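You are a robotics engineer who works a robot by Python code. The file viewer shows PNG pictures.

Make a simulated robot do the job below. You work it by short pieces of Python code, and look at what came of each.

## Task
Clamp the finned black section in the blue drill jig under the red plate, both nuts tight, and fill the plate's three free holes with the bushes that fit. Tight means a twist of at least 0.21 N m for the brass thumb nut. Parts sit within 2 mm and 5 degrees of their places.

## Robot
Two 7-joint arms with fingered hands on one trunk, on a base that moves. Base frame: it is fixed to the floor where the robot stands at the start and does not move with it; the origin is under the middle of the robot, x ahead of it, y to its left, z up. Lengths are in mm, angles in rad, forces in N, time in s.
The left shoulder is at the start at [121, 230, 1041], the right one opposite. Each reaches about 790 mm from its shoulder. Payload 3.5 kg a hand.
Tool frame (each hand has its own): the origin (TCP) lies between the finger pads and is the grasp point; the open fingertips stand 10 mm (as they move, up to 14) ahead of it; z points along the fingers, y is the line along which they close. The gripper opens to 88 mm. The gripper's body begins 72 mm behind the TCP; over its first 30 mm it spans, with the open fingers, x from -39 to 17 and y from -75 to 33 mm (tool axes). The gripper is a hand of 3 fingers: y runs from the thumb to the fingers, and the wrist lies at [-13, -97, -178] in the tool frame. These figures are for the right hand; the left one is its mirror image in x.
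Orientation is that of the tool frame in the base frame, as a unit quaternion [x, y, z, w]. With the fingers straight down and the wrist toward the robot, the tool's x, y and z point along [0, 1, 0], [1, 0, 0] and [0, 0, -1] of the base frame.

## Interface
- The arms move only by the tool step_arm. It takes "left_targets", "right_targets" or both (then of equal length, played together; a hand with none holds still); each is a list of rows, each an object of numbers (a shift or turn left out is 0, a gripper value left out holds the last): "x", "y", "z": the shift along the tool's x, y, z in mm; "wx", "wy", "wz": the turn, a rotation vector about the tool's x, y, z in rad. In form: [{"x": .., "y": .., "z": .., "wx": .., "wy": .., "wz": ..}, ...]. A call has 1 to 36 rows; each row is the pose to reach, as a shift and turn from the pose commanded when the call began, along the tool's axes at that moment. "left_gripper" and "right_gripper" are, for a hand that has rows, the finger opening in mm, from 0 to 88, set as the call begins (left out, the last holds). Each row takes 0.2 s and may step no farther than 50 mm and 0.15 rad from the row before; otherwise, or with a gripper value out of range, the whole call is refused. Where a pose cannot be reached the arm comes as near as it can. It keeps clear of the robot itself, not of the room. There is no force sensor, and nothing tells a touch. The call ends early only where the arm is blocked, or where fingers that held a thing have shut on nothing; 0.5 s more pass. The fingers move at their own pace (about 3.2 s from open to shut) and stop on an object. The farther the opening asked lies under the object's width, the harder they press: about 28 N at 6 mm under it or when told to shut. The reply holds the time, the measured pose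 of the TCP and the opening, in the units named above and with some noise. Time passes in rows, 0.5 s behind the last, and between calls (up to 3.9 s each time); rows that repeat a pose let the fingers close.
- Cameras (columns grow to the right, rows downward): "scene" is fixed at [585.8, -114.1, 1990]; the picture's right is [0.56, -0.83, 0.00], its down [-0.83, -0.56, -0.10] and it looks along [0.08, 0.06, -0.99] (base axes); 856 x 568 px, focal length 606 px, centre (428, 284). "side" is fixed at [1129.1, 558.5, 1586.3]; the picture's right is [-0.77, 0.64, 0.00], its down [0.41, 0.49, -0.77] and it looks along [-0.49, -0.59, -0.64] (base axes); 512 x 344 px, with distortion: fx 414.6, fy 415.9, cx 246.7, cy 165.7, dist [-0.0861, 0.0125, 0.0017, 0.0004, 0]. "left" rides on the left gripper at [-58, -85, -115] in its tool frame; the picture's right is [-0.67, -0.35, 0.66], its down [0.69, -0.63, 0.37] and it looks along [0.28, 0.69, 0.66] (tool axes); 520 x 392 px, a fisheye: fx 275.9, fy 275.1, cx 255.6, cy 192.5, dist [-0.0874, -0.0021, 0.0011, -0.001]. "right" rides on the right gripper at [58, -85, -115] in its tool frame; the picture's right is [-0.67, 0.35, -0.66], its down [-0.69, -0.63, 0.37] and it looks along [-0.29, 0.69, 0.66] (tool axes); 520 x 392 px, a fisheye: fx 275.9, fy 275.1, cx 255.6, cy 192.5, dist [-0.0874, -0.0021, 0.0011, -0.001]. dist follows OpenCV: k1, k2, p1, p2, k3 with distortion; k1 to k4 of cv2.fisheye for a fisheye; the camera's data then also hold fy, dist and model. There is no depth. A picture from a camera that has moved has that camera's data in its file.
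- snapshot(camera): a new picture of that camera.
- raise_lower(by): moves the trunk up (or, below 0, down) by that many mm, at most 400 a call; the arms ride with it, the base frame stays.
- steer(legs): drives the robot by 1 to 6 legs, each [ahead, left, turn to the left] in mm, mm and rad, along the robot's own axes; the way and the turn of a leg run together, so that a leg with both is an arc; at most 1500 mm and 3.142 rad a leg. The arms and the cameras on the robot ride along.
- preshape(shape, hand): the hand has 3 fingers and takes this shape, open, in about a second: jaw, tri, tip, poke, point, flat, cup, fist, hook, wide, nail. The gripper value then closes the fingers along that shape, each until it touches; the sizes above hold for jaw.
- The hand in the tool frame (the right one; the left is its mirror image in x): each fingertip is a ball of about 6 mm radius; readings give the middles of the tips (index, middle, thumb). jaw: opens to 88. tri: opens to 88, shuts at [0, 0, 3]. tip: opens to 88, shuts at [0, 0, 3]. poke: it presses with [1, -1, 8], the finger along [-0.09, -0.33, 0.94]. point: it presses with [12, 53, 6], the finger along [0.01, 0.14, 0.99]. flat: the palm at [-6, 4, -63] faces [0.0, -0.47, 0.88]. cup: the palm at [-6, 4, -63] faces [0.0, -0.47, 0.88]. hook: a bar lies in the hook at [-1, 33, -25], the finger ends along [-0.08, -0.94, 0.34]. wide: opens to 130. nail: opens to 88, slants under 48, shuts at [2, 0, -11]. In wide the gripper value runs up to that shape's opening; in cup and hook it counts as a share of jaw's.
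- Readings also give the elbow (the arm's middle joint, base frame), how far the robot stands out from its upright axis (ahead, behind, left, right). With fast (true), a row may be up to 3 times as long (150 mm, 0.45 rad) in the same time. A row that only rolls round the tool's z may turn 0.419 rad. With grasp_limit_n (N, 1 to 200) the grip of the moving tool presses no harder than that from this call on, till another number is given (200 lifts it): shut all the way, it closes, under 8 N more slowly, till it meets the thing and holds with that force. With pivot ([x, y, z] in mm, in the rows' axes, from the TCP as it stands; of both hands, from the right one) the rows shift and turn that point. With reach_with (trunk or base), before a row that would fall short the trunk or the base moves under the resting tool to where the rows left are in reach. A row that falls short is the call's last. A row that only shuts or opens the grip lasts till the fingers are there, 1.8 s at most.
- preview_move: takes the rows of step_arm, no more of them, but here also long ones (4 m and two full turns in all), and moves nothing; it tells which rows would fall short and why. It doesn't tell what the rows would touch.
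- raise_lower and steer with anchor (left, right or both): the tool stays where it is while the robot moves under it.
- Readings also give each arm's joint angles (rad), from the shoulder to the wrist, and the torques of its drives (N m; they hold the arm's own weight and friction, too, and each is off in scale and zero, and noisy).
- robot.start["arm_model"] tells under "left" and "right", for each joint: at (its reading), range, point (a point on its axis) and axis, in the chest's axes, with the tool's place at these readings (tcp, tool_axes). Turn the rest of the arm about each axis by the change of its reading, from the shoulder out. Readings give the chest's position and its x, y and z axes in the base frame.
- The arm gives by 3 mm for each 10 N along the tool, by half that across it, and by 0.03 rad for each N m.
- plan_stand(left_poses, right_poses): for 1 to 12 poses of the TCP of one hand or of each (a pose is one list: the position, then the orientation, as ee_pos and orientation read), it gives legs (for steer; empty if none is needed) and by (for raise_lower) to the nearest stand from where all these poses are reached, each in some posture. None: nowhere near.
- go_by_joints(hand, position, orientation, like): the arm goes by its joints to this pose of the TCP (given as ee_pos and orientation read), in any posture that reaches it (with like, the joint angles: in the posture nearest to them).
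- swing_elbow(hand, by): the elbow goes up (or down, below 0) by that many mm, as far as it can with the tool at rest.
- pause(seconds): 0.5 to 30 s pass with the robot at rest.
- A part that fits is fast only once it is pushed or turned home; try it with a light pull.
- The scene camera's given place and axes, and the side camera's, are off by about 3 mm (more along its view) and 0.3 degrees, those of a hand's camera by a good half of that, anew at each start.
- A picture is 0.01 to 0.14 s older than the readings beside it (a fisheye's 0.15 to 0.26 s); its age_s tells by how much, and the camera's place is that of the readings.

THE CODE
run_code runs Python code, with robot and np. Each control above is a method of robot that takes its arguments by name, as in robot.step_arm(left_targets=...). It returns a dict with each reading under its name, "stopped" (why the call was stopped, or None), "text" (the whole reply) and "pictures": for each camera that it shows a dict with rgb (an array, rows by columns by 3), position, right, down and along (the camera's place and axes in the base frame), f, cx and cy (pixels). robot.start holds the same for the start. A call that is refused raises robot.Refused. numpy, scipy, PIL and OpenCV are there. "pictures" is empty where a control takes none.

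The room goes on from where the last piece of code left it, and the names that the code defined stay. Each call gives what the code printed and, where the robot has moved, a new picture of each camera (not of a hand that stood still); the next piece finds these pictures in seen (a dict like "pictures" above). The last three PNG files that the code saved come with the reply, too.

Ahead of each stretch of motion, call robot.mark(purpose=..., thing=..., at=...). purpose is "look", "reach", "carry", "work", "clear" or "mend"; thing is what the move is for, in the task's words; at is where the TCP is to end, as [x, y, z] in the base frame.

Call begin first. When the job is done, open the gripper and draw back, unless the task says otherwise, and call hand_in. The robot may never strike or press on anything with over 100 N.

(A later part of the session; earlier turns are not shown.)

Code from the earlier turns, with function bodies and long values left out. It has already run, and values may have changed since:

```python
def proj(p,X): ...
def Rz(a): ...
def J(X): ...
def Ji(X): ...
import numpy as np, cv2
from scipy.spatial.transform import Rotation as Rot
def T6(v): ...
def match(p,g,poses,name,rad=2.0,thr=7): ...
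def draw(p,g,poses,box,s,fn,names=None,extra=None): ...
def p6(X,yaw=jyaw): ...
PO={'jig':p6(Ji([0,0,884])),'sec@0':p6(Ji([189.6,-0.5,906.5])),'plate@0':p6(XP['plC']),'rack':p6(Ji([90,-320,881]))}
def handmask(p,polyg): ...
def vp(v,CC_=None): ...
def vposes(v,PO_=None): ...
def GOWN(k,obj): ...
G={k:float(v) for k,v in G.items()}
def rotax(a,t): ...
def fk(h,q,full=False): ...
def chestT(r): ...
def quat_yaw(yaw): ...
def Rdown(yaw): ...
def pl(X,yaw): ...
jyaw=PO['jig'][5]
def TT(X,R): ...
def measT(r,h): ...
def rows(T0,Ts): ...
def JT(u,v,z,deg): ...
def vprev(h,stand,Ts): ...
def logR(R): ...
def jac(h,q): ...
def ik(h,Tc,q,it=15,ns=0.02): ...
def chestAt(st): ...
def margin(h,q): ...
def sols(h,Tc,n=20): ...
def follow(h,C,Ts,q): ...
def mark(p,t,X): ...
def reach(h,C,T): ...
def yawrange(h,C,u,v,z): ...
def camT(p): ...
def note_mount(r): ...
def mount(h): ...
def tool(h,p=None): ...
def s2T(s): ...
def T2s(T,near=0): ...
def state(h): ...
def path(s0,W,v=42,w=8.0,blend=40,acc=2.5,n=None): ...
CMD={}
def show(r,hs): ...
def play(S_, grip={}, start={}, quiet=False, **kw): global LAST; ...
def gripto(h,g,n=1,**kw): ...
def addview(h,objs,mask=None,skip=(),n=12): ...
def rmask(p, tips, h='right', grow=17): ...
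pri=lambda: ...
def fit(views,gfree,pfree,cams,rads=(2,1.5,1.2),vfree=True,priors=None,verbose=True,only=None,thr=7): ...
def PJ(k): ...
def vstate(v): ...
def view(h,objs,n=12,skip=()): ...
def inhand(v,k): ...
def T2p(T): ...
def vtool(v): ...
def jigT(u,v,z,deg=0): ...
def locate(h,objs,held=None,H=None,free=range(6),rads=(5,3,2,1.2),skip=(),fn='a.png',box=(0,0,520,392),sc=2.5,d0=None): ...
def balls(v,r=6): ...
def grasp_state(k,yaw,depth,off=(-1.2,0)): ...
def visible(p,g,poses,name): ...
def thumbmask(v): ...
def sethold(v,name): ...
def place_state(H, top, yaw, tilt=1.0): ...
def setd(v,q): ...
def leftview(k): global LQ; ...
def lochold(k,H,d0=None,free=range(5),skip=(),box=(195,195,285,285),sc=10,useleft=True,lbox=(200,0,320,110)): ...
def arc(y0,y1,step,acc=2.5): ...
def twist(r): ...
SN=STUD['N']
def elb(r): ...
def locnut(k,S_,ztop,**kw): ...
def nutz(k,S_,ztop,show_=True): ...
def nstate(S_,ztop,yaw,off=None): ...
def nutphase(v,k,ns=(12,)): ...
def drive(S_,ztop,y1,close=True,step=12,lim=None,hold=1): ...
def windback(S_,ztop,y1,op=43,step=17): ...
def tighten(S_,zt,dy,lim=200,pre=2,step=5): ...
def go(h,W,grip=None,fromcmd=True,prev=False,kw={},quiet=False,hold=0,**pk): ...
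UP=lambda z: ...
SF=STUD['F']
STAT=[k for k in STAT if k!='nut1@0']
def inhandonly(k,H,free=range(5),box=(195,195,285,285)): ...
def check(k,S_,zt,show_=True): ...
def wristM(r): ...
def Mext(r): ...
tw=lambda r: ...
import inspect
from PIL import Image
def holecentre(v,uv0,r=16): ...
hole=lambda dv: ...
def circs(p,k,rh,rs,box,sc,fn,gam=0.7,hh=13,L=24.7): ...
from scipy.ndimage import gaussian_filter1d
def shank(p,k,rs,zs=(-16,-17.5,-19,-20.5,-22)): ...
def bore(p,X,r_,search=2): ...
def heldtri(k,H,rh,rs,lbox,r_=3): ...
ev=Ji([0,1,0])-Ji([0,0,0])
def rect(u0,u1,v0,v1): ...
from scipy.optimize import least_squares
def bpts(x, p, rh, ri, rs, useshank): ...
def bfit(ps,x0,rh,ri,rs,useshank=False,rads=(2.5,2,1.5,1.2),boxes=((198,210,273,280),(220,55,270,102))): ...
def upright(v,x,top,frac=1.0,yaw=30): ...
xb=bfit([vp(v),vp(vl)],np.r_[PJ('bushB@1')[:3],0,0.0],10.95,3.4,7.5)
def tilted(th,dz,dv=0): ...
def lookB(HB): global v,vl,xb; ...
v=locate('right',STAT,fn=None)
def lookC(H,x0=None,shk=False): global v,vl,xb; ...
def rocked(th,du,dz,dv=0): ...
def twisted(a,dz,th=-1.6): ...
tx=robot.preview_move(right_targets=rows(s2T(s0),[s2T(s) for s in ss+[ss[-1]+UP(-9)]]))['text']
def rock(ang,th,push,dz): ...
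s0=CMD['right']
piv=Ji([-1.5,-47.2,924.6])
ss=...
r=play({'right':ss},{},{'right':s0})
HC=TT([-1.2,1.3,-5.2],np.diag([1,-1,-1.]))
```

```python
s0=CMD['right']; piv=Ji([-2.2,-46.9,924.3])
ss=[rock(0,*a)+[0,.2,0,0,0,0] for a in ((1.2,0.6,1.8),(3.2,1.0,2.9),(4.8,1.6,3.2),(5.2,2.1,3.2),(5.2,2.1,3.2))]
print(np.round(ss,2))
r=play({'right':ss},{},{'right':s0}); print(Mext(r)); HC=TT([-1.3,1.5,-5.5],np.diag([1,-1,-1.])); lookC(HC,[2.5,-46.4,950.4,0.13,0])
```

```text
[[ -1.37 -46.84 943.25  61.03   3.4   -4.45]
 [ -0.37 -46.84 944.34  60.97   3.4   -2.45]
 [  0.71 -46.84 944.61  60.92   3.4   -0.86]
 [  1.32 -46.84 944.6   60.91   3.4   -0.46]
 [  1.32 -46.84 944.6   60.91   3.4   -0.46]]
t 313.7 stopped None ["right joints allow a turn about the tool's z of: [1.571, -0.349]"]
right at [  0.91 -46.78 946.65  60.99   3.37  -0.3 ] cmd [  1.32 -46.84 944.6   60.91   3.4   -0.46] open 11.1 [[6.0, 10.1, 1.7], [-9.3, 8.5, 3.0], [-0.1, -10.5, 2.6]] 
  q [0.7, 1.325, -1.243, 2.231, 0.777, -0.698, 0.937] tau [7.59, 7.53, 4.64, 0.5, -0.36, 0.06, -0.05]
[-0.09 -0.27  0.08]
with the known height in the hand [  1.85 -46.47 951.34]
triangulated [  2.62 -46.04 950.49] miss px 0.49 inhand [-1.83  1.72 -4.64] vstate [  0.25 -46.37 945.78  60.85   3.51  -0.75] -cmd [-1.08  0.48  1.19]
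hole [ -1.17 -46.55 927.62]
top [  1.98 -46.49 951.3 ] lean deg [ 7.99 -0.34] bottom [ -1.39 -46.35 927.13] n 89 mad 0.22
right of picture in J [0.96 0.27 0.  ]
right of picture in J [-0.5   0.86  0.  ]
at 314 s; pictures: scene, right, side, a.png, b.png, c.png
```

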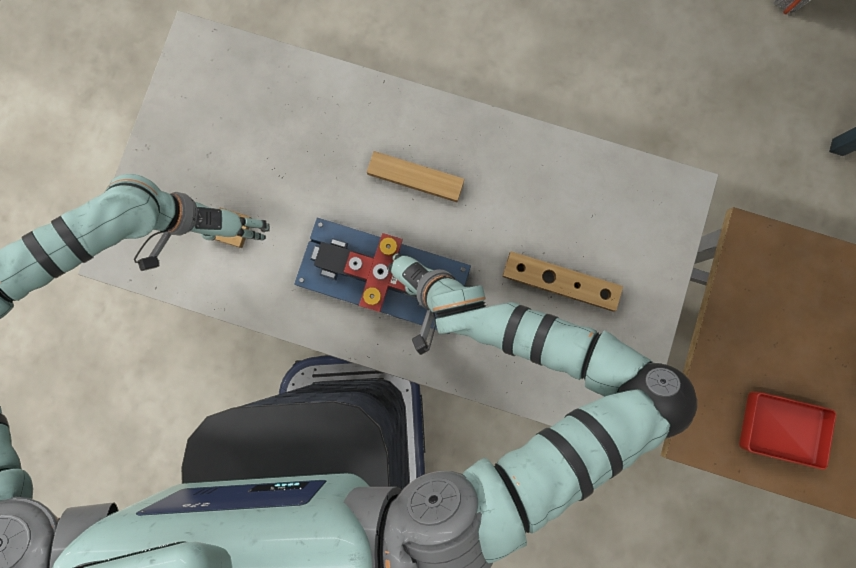

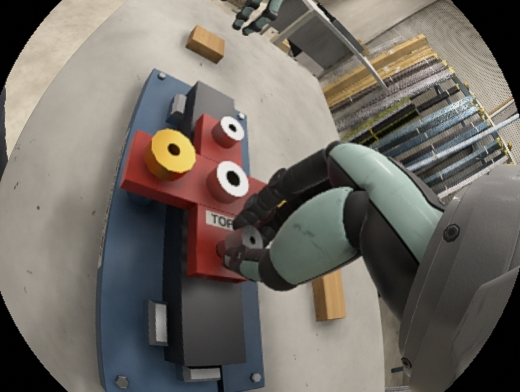

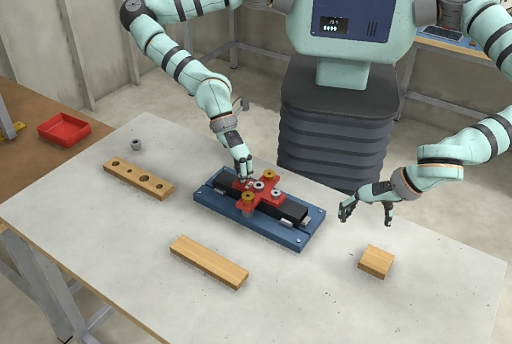

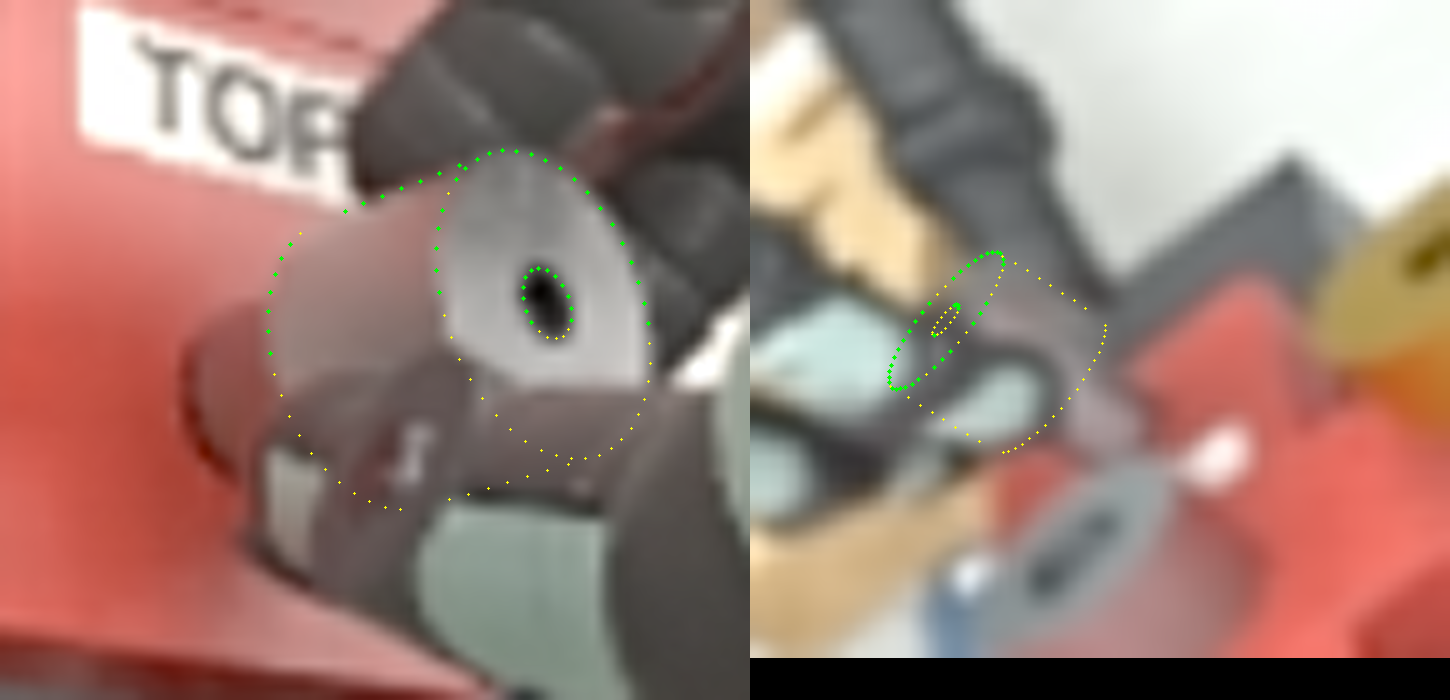

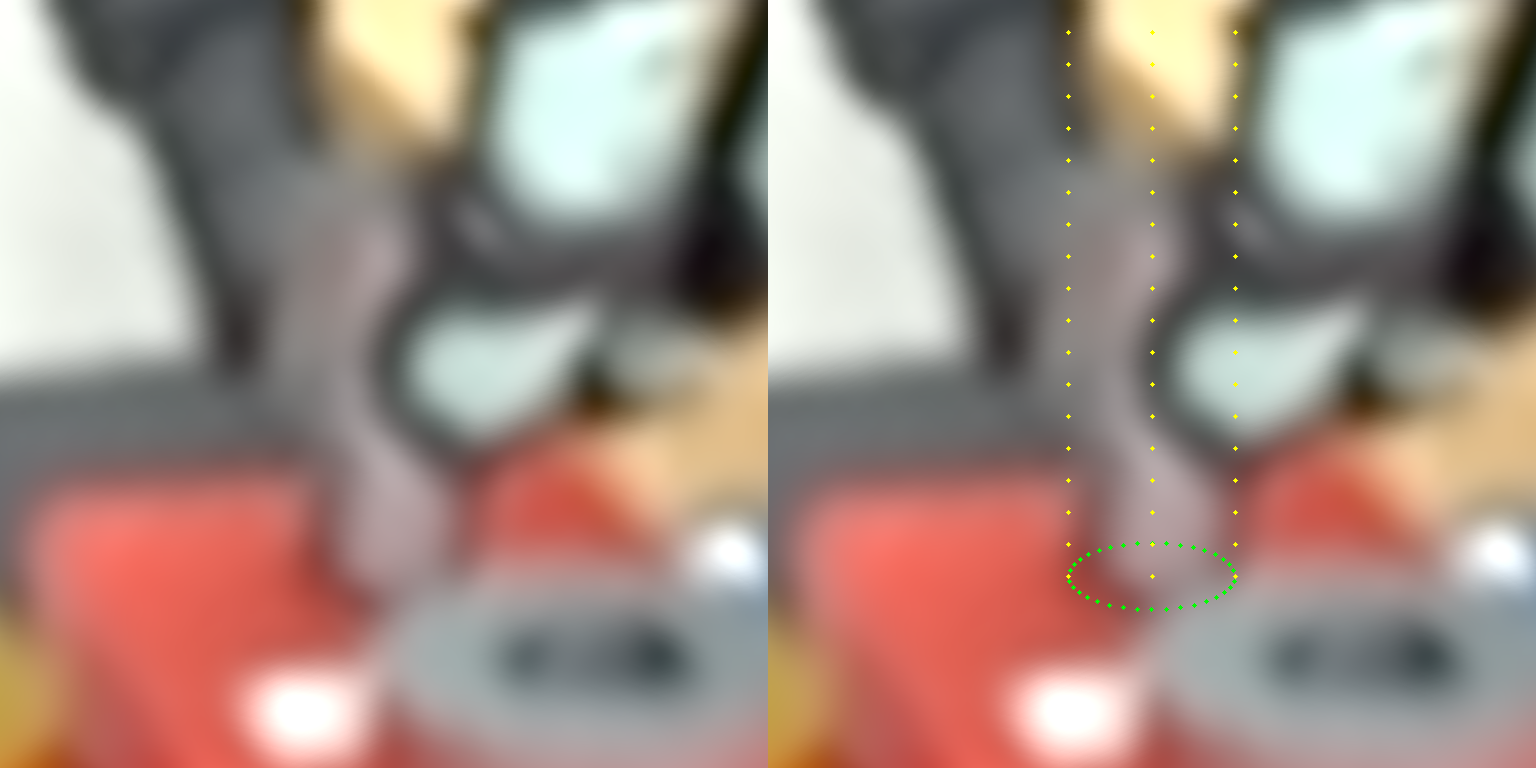

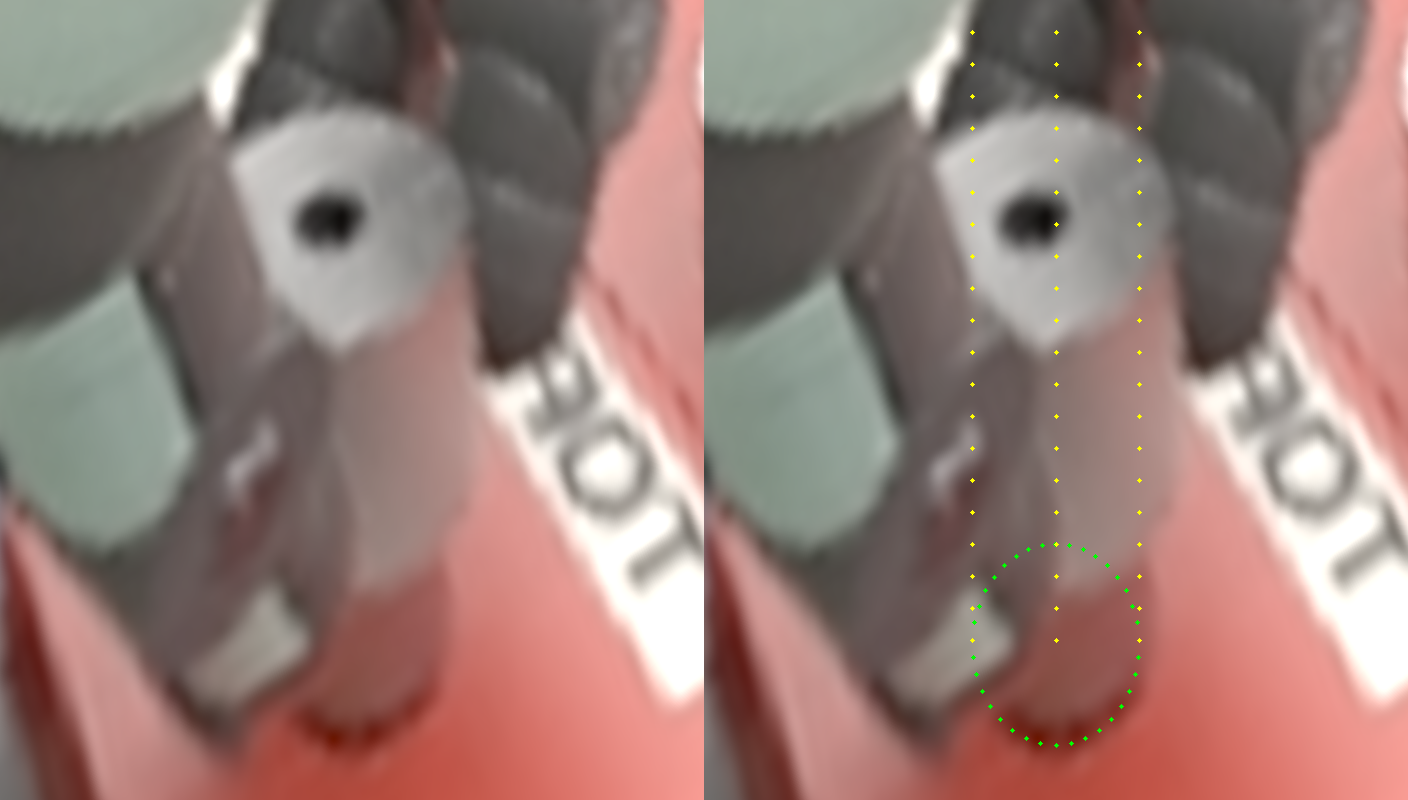

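```python
vs_=view('scene',STAT,n=24); p=vp(vs_); Tr=T6(PO['rack'])
for i,dv in enumerate((1.5,.5,-.5,-1.5)):
    c=(Tr@[0,dv*G['rp'],0,1])[:3]; a=np.radians(np.arange(0,360,10)); rr2=np.arange(0,18,.1)
    X=c+np.stack([np.cos(a),np.sin(a),0*a],1)[:,None]*rr2[None,:,None]; uv=proj(p,X.reshape(-1,3)).reshape(len(a),-1,2).astype(np.float32)
    pr=cv2.remap(p['img'][...,0].astype(np.float32),uv[...,0],uv[...,1],cv2.INTER_CUBIC).mean(0); print('rack hole',i,'dia',2*rr2[np.argmax(pr>(pr[:10].mean()+pr[-10:].mean())/2)])
def rect2(p,c,hw=10,z0=-10,z1=14,sc=30,rr_=5.2):
    s=np.cross(p['position']-c,[0,0,1]); s/=np.linalg.norm(s); f=np.cross([0,0,1],s)
    tt=np.arange(-hw,hw,1/sc); zz=np.arange(z1,z0,-1/sc)
    X=c+tt[None,:,None]*s+zz[:,None,None]*np.array([0,0,1]); uv=proj(p,X.reshape(-1,3)).reshape(len(zz),len(tt),2).astype(np.float32)
    im=cv2.remap(p['img'].astype(np.float32),uv[...,0],uv[...,1],cv2.INTER_LANCZOS4); out=[]
    for ch in (im[...,0],im[...,1]):
        g_=(np.clip((ch-ch.min())/(np.percentile(ch,92)-ch.min()),0,1)*255).astype(np.uint8); g_=np.dstack([g_]*3).copy()
        for a in np.radians(np.arange(0,360,15)):
            Y=c+rr_*(np.cos(a)*s+np.sin(a)*f); d=Y-p['position']; Y=p['position']+d*((c-p['position'])@f)/(d@f)
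            cv2.circle(g_,(int(((Y-c)@s+hw)*sc),int((z1-(Y-c)[2])*sc)),2,(0,255,0),-1)
        out.append(g_)
    return np.hstack(out)
Image.fromarray(rect2(vp(v),Ji(hole(-46)))).save('a.png')
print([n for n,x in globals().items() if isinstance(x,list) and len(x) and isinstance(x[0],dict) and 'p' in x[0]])
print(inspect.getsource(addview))
```

```text
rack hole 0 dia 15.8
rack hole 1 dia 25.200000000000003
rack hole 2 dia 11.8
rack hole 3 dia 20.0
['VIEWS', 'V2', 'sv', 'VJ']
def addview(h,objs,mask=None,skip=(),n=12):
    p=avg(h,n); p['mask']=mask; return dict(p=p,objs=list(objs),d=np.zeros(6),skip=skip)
at 314 s; pictures: a.png
```

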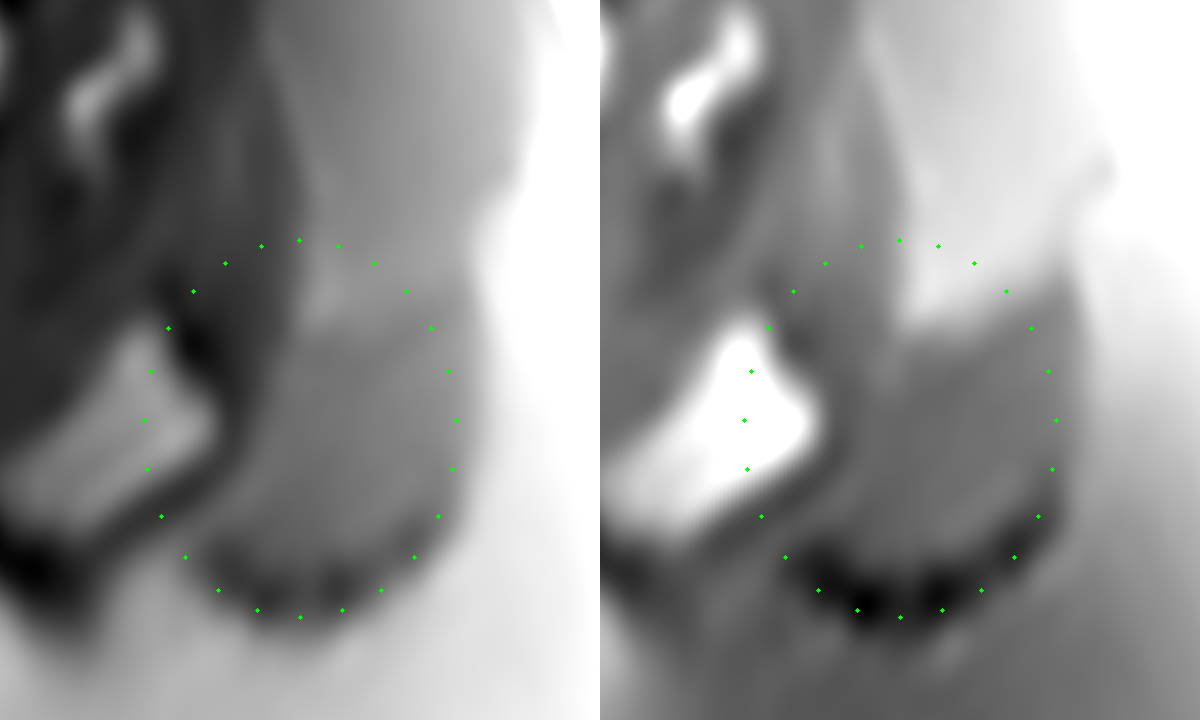

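```python
allv={}
for n in ('VIEWS','V2','sv','VJ'):
    for i,x in enumerate(globals()[n]): allv[f'{n}[{i}]']=x
for n,x in list(globals().items()):
    if isinstance(x,dict) and 'p' in x and 'objs' in x and not any(x is y for y in allv.values()): allv[n]=x
for n,x in allv.items(): print(n,x['p']['cam'],np.round(J(x['p']['position'])),[o for o in x['objs'] if o[:3] in('pla','sec')])
def dia(p,c,ch=0,R=18):
    a=np.radians(np.arange(0,360,10)); rr2=np.arange(0,R,.1); D=np.stack([np.cos(a),np.sin(a),0*a],1)
    for it in range(4):
        X=c+D[:,None]*rr2[None,:,None]; uv=proj(p,X.reshape(-1,3)).reshape(len(a),-1,2).astype(np.float32)
        pr=cv2.remap(p['img'][...,ch].astype(np.float32),uv[...,0],uv[...,1],cv2.INTER_CUBIC)
        g_=gaussian_filter1d(pr,6,axis=1,order=1,mode='nearest'); g_[:,:25]=0; e=rr2[g_.argmax(1)]
        A=np.c_[a*0+1,D[:,:2]]; x=least_squares(lambda x:A@x-e,[np.median(e),0,0],loss='cauchy',f_scale=.3).x; c=c+[x[1],x[2],0]
    return round(2*x[0],2)
print('rack now',[dia(vp(vs_),(Tr@[0,dv*G['rp'],0,1])[:3]) for dv in (1.5,.5,-.5,-1.5)])
for n,x in allv.items():
    if 'plate@0' in x['objs']:
        try: print(n,x['p']['cam'],'C F N L R',[dia(vp(x),(T6(PO['plate@0'])@[a,b,0,1])[:3],R=14) for a,b in ((0,0),(46,0),(-46,0),(0,46),(0,-46))])
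        except Exception as e: print(n,e)
```

```text
VIEWS[0] scene [-100. -122. 1990.] ['sec@0', 'plate@0']
VIEWS[1] side [ 610.  372. 1586.] ['sec@0', 'plate@0']
VIEWS[2] left [-245.  132. 1298.] ['sec@0', 'plate@0']
VIEWS[3] right [-372. -113. 1243.] ['sec@0', 'plate@0']
VIEWS[4] left [ -86.  232. 1298.] ['sec@0', 'plate@0']
VIEWS[5] right [ -40.  -40. 1244.] ['sec@0', 'plate@0']
VIEWS[6] right [ 104.   36. 1017.] ['sec@0', 'plate@0']
VIEWS[7] right [  83.  -32. 1093.] ['plate@0', 'sec@7']
VIEWS[8] right [  83.  -32. 1051.] ['plate@0', 'sec@8']
VIEWS[9] right [   9. -479. 1079.] ['plate@0', 'sec@2']
VIEWS[10] left [-103.  316. 1030.] ['plate@0', 'sec@2']
V2[0] left [ -86.  232. 1298.] ['sec@0', 'plate@0']
V2[1] right [ -40.  -40. 1244.] ['sec@0', 'plate@0']
sv[0] scene [-100. -122. 1990.] ['sec@2', 'plate@2']
sv[1] side [ 610.  372. 1586.] ['sec@2', 'plate@2']
VJ[0] right [ -60.   -2. 1077.] ['sec@2', 'plate@2']
v right [ -91. -100. 1058.] ['sec@2', 'plate@2']
s3 side [ 610.  372. 1586.] ['sec@0', 'plate@0']
v4 right [ 104.   37. 1017.] ['plate@0', 'sec@1']
v5 right [ 105.   39. 1052.] ['plate@0', 'sec@1']
v6 right [ 104.   40. 1051.] ['plate@0', 'sec@1']
v9 right [  82.  -26. 1040.] ['plate@0', 'sec@1']
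v10 right [  85.  -29. 1031.] ['plate@0', 'sec@1']
v11 right [  83.  -28. 1026.] ['plate@0', 'sec@1']
vl left [ -99.  311. 1074.] ['sec@2', 'plate@2']
v14 left [-100.  321. 1007.] ['plate@0', 'sec@2']
v15 left [-100.  316. 1006.] ['sec@2', 'plate@1']
v16 left [ -98.  316. 1035.] ['sec@2', 'plate@1']
v17 left [-101.   20. 1067.] ['sec@2', 'plate@1']
v18 left [-101.   19. 1058.] ['sec@2', 'plate@1']
v19 left [-102.   17. 1038.] ['sec@2', 'plate@1']
v20 left [ -99.  311. 1074.] ['sec@2', 'plate@2']
v21 right [  10. -486.  994.] ['sec@2', 'plate@2']
v22 right [  13. -488.  991.] ['sec@2', 'plate@2']
v23 right [  52.   22. 1073.] ['sec@2', 'plate@2']
vs side [ 610.  372. 1586.] ['sec@2', 'plate@2']
v24 right [  53.   25. 1066.] ['sec@2', 'plate@2']
v25 right [  50.   26. 1063.] ['sec@2', 'plate@2']
v26 right [  52.   26. 1061.] ['sec@2', 'plate@2']
v27 right [ -79. -100. 1058.] ['sec@2', 'plate@2']
v28 right [-109.   80. 1061.] ['sec@2', 'plate@2']
v29 right [  -7.   91. 1064.] ['sec@2', 'plate@2']
v30 right [-134.   55. 1059.] ['sec@2', 'plate@2']
w_ right [-105.   54. 1069.] ['sec@2', 'plate@2']
vs_ scene [-100. -122. 1990.] ['sec@2', 'plate@2']
rack now [np.float64(16.01), np.float64(25.43), np.float64(11.91), np.float64(20.3)]
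VIEWS[0] scene C F N L R [np.float64(20.15), np.float64(15.99), np.float64(12.2), np.float64(15.17), np.float64(9.76)]
VIEWS[1] side C F N L R [np.float64(20.52), np.float64(16.26), np.float64(11.75), np.float64(15.53), np.float64(10.36)]
VIEWS[2] left C F N L R [np.float64(12.69), np.float64(20.1), np.float64(19.34), np.float64(17.28), np.float64(9.15)]
VIEWS[3] right C F N L R [np.float64(18.6), np.float64(24.98), np.float64(18.8), np.float64(11.94), np.float64(8.76)]
VIEWS[4] left C F N L R [np.float64(20.42), np.float64(16.25), np.float64(12.2), np.float64(14.7), np.float64(10.33)]
VIEWS[5] right C F N L R [np.float64(20.14), np.float64(15.92), np.float64(12.16), np.float64(15.27), np.float64(10.2)]
VIEWS[6] right C F N L R [np.float64(0.0), np.float64(0.0), np.float64(0.0), np.float64(0.0), np.float64(0.0)]
VIEWS[7] right C F N L R [np.float64(20.1), np.float64(0.0), np.float64(11.91), np.float64(15.07), np.float64(10.31)]
VIEWS[8] right C F N L R [np.float64(19.96), np.float64(0.02), np.float64(11.51), np.float64(14.49), np.float64(10.38)]
VIEWS[9] right C F N L R [np.float64(0.0), np.float64(0.0), np.float64(0.0), np.float64(0.0), np.float64(0.0)]
VIEWS[10] left C F N L R [np.float64(20.63), np.float64(14.56), np.float64(12.75), np.float64(16.39), np.float64(10.53)]
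V2[0] left C F N L R [np.float64(20.42), np.float64(16.25), np.float64(12.2), np.float64(14.7), np.float64(10.33)]
V2[1] right C F N L R [np.float64(20.14), np.float64(15.92), np.float64(12.16), np.float64(15.27), np.float64(10.2)]
s3 side C F N L R [np.float64(20.5), np.float64(16.22), np.float64(11.77), np.float64(15.38), np.float64(10.27)]
v4 right C F N L R [np.float64(0.0), np.float64(0.0), np.float64(0.0), np.float64(0.0), np.float64(0.0)]
v5 right C F N L R [np.float64(0.0), np.float64(0.0), np.float64(0.0), np.float64(0.0), np.float64(0.0)]
v6 right C F N L R [np.float64(0.0), np.float64(0.0), np.float64(0.0), np.float64(0.0), np.float64(0.0)]
v9 right C F N L R [np.float64(19.93), np.float64(0.0), np.float64(25.41), np.float64(11.78), np.float64(10.32)]
v10 right C F N L R [np.float64(20.0), np.float64(0.0), np.float64(16.13), np.float64(16.4), np.float64(10.67)]
v11 right C F N L R [np.float64(21.76), np.float64(0.0), np.float64(22.66), np.float64(21.58), np.float64(10.22)]
v14 left C F N L R [np.float64(20.63), np.float64(6.82), np.float64(12.72), np.float64(15.13), np.float64(10.64)]
at 314 s; pictures: none, as the robot has not moved
```

```python
def rect3(p,c,hw=20,z0=-10,z1=62,sc=9):
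    s=np.cross(p['position']-c,[0,0,1]); s/=np.linalg.norm(s)
    tt=np.arange(-hw,hw,1/sc); zz=np.arange(z1,z0,-1/sc)
    X=c+tt[None,:,None]*s+zz[:,None,None]*np.array([0,0,1]); uv=proj(p,X.reshape(-1,3)).reshape(len(zz),len(tt),2).astype(np.float32)
    im=cv2.remap(p['img'].astype(np.float32),uv[...,0],uv[...,1],cv2.INTER_LANCZOS4); im=(np.clip(im/max(np.percentile(im,99),1),0,1)**.7*255).astype(np.uint8)
    for x in range(-15,16,5):
        for z in range(0,z1,5): cv2.circle(im,(int((x+hw)*sc),int((z1-z)*sc)),1,(255,255,0) if z%30 else (255,0,255),-1)
    return im
names=['VIEWS[7]','VIEWS[8]','v9','VIEWS[10]','v16','v17','VIEWS[5]']
for fn,ns in (('a.png',['VIEWS[7]','VIEWS[8]','v9','VIEWS[5]']),('b.png',['VIEWS[10]','v14','v16','v17'])):
    Image.fromarray(np.vstack([np.hstack([rect3(vp(allv[n]),Ji(S_)) for n in ns]) for S_ in (SF,SN)])).save(fn)
Image.fromarray(allv['v17']['p']['img'].clip(0,255).astype(np.uint8)).resize((1300,980),Image.LANCZOS).save('c.png')
```

```text
at 314 s; pictures: a.png, b.png, c.png
```

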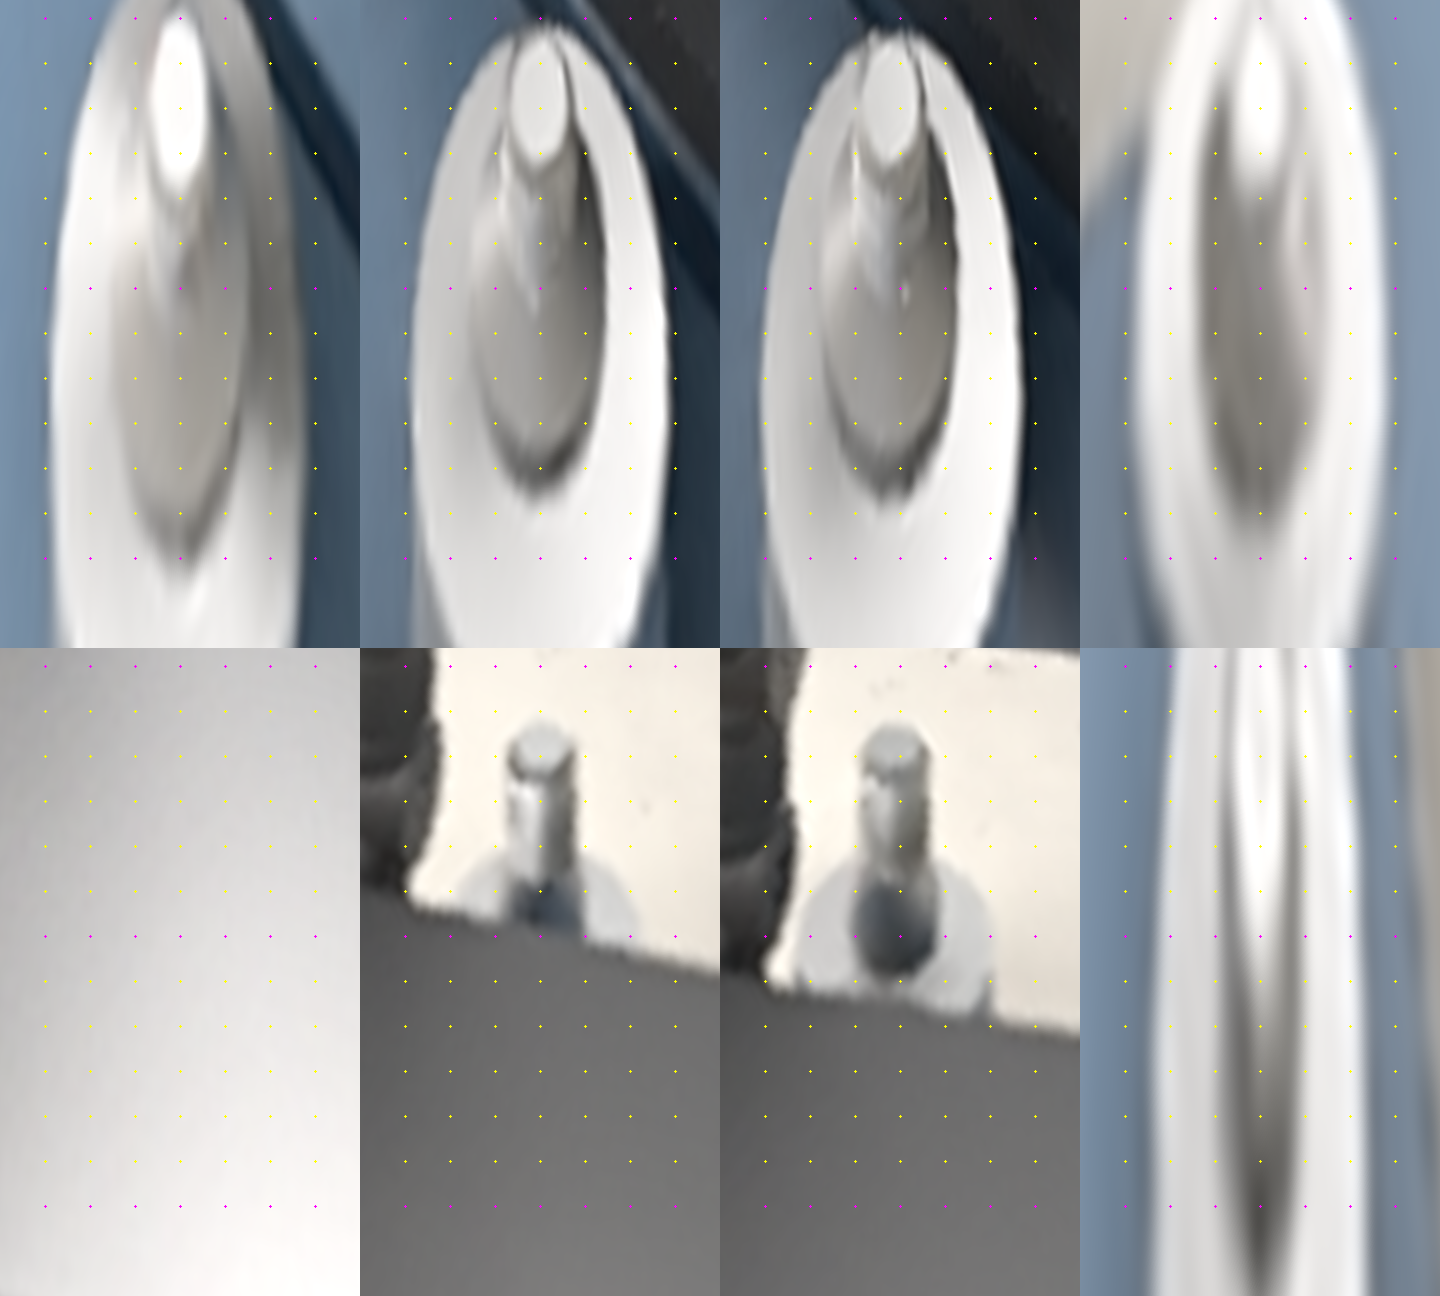

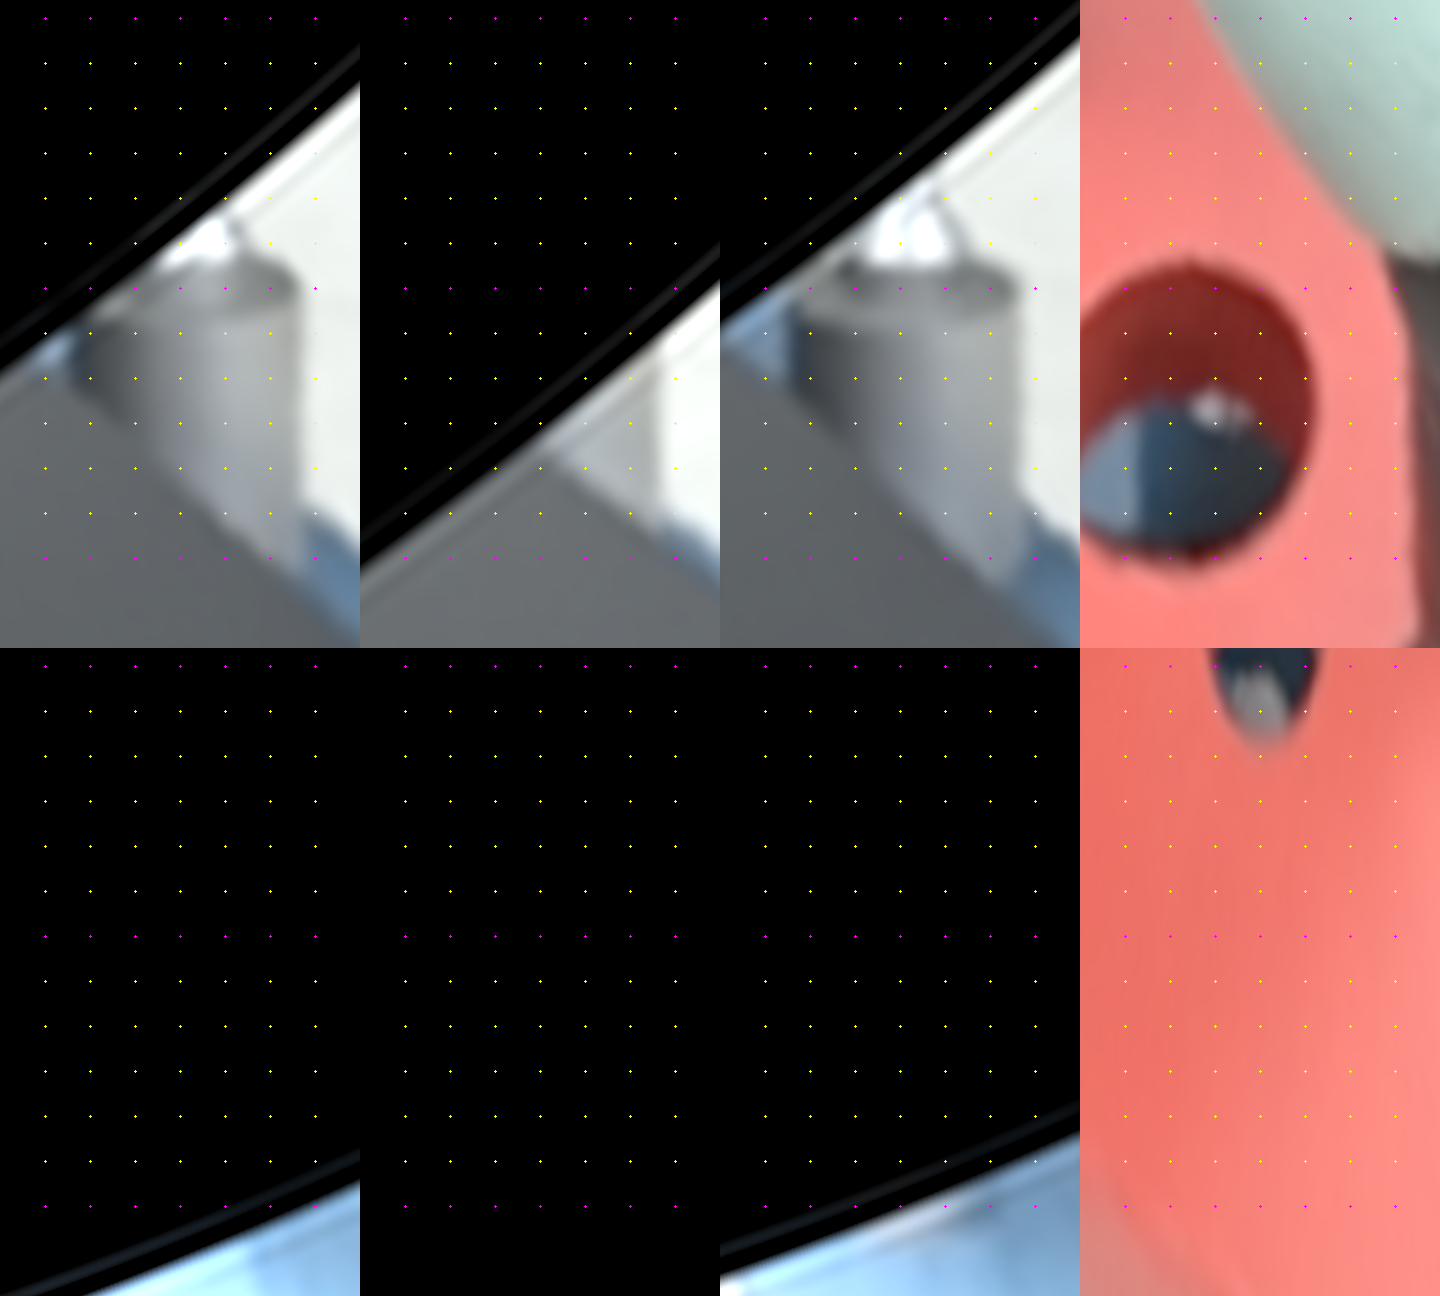

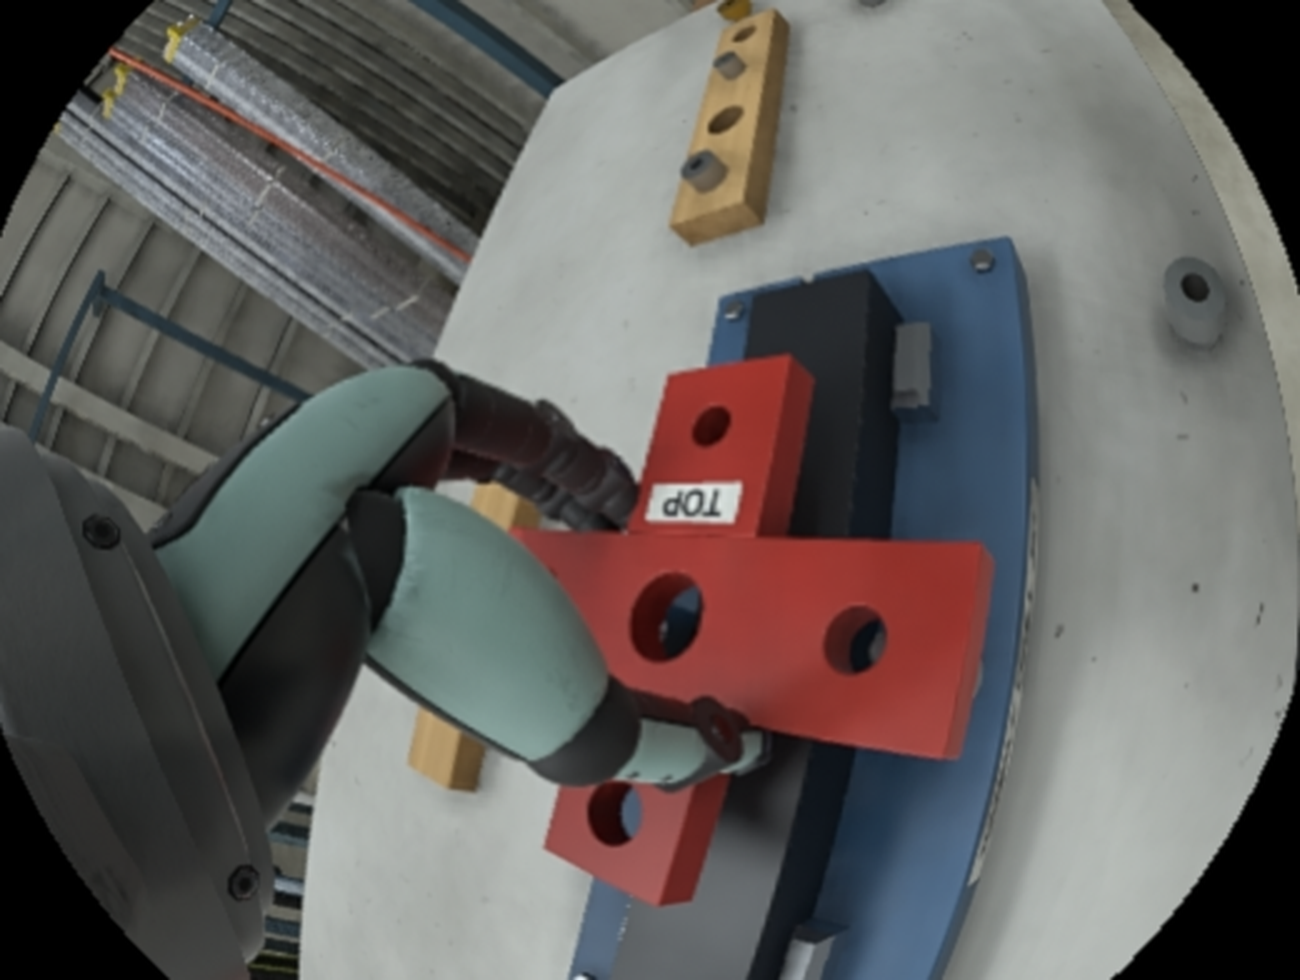

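```python
def Hfrom(v,x):
    ax=Ji([x[3],x[4],1])-Ji([0,0,0]); ax/=np.linalg.norm(ax); w_=np.cross([0,0,1],ax); n=np.linalg.norm(w_)
    return np.linalg.inv(vtool(v))@TT(Ji(x[:3]),Rot.from_rotvec(w_/max(n,1e-9)*np.arcsin(n)).as_matrix())
HC=Hfrom(v,xb); print(HC[:3,3],np.degrees(HC[:2,2]))
RB=np.array([88.33,-239.13,881.57])
t=place_state(HC,RB+[0,0,24.5+7],28,1.0); s0=CMD['right']; b=s0+[-1,0,0,0,0,0]
pre=[b+UP(4),b+UP(13)]
W=[b+UP(30),np.r_[t[:2]+[-8,20],960,t[3:]],t+UP(3)]
ss=pre+list(path(pre[-1],W,blend=30))+[t,t]; print(np.round(ss,0))
def okrows(ss,h='right'):
    tx=robot.preview_move(**{h+'_targets':rows(s2T(CMD[h]),[s2T(s) for s in ss])})['text']; print(tx.split('\n')[0]); return tx.startswith('every')
def heldright(k,H,rh,ri,rs):
    global v,xb
    v=view('right',STAT+[k]); sethold(v,k.split('@')[0]); PO[k]=T2p(vtool(v)@H)
    fit([v],[],{},[],rads=(5,3,2,1.5,1.2),only=STAT,verbose=False)
    T=vtool(v)@H; PO[k]=T2p(T); fit([v],[],{k:[0,1]},[],rads=(3,2,1.5,1.2),vfree=False,only=[k],thr=4,verbose=False)
    ax=T[:3,2]@Rz(jyaw); x0=np.r_[PJ(k)[:3],ax[:2]/ax[2]]; print('by the grip: top',x0[:3],'lean',np.degrees(x0[3:]),'vstate-cmd',(vstate(v)-CMD['right']))
    xb=bfit([vp(v)],x0,rh,ri,rs); return x0
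if okrows(ss+[t+UP(-16)]):
    mark('mend','small bush',Ji(t[:3]-[0,0,16]))
    r=play({'right':ss},{},{'right':s0}); x0=heldright('bushC@1',HC,8.97,2.05,5.9); print(RB)
```

```text
[-1.47  1.07 -5.49] [-6.03  6.95]
[[   0.  -47.  949.   61.    3.   -0.]
 [   0.  -47.  958.   61.    3.   -0.]
 [   2.  -51.  971.   60.    3.   -1.]
 [  15.  -79.  972.   55.    2.   -2.]
 [  31. -114.  969.   48.    1.   -4.]
 [  48. -150.  966.   41.    0.   -6.]
 [  64. -185.  963.   34.   -1.   -7.]
 [  79. -218.  951.   29.   -2.   -9.]
 [  85. -233.  925.   28.   -2.   -9.]
 [  88. -239.  910.   28.   -2.   -9.]
 [  88. -239.  907.   28.   -2.   -9.]
 [  88. -239.  907.   28.   -2.   -9.]]
every row is in reach
t 316.1 stopped None ["right joints allow a turn about the tool's z of: [3.665, -4.887]"]
right at [  87.46 -236.37  906.57   28.3    -1.8    -8.72] cmd [  87.58 -238.53  907.37   28.     -2.07   -9.01] open 9.2 [[6.0, 10.1, 1.7], [-9.4, 8.7, 4.1], [0.7, -11.0, 2.5]] 
  q [0.26, 1.536, -1.002, 2.018, 0.201, -0.595, 1.566] tau [5.45, 10.09, 4.62, 1.13, -0.13, 0.01, 0.02]
by the grip: top [  85.96 -236.11  912.69] lean [ 0.51 -0.44] vstate-cmd [-1.    2.85 -0.37  0.3   0.49  0.5 ]
top [  87.93 -236.34  910.7 ] lean deg [-5.39 -1.02] bottom [  90.21 -235.91  886.41] n 47 mad 0.13
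[  88.33 -239.13  881.57]
at 316 s; pictures: scene, right, side, a.png
```

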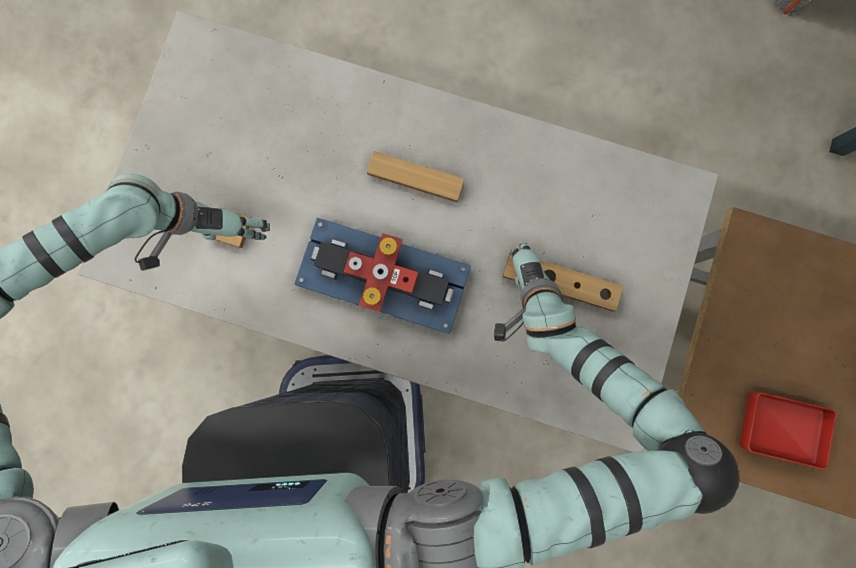

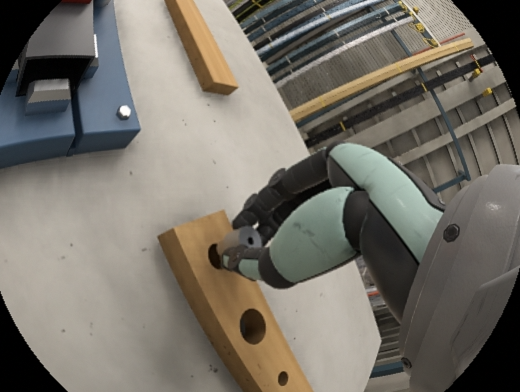

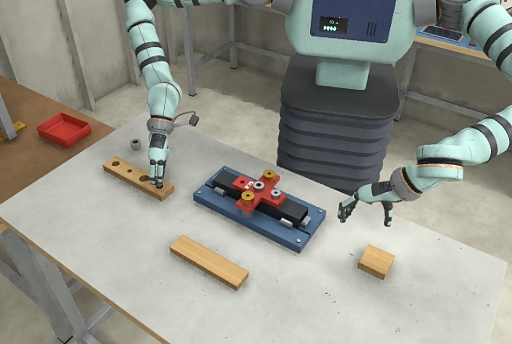

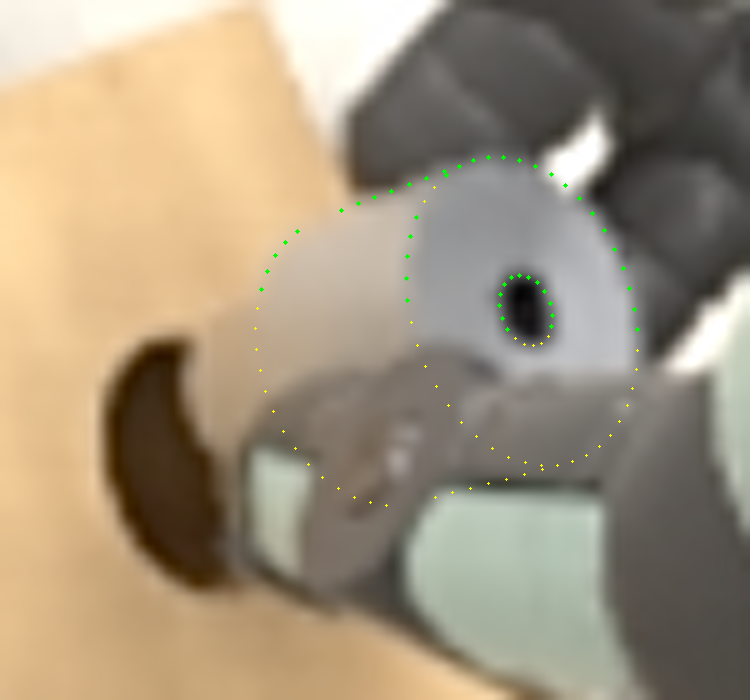

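```python
s0=CMD['right']; d=np.r_[1.0,-2.7,0,0,-0.8,4.3]
ss=[s0+d*.6+UP(-1),s0+d+UP(-3.5),s0+d+UP(-8),s0+d+UP(-12.5),s0+d+UP(-14.8)]
r=play({'right':ss},{},{'right':s0}); print(Mext(r))
HC=TT([-1.0,1.0,-4.5],np.diag([1,-1,-1.])); x0=heldright('bushC@1',HC,8.97,2.05,5.9)
```

```text
t 317.4 stopped None ["right joints allow a turn about the tool's z of: [3.491, -5.061]"]
right at [  87.3  -239.96  891.69   28.14   -2.95   -4.79] cmd [  88.58 -241.23  892.57   28.     -2.87   -4.71] open 11.0 [[6.0, 10.1, 1.7], [-8.6, 9.0, 3.2], [0.7, -11.0, 2.5]] 
  q [0.342, 1.518, -1.08, 1.965, 0.34, -0.569, 1.454] tau [5.26, 10.73, 4.51, 0.83, -0.19, 0.08, 0.06]
[-0.07 -0.04  0.04]
by the grip: top [  89.65 -240.1   897.42] lean [-5.05  3.03] vstate-cmd [ 0.53  1.42  0.23 -0.08 -0.15 -0.32]
top [  88.43 -240.1   898.44] lean deg [-0.38  0.58] bottom [  88.59 -240.35  874.04] n 49 mad 0.11
at 317 s; pictures: scene, right, side, a.png
```

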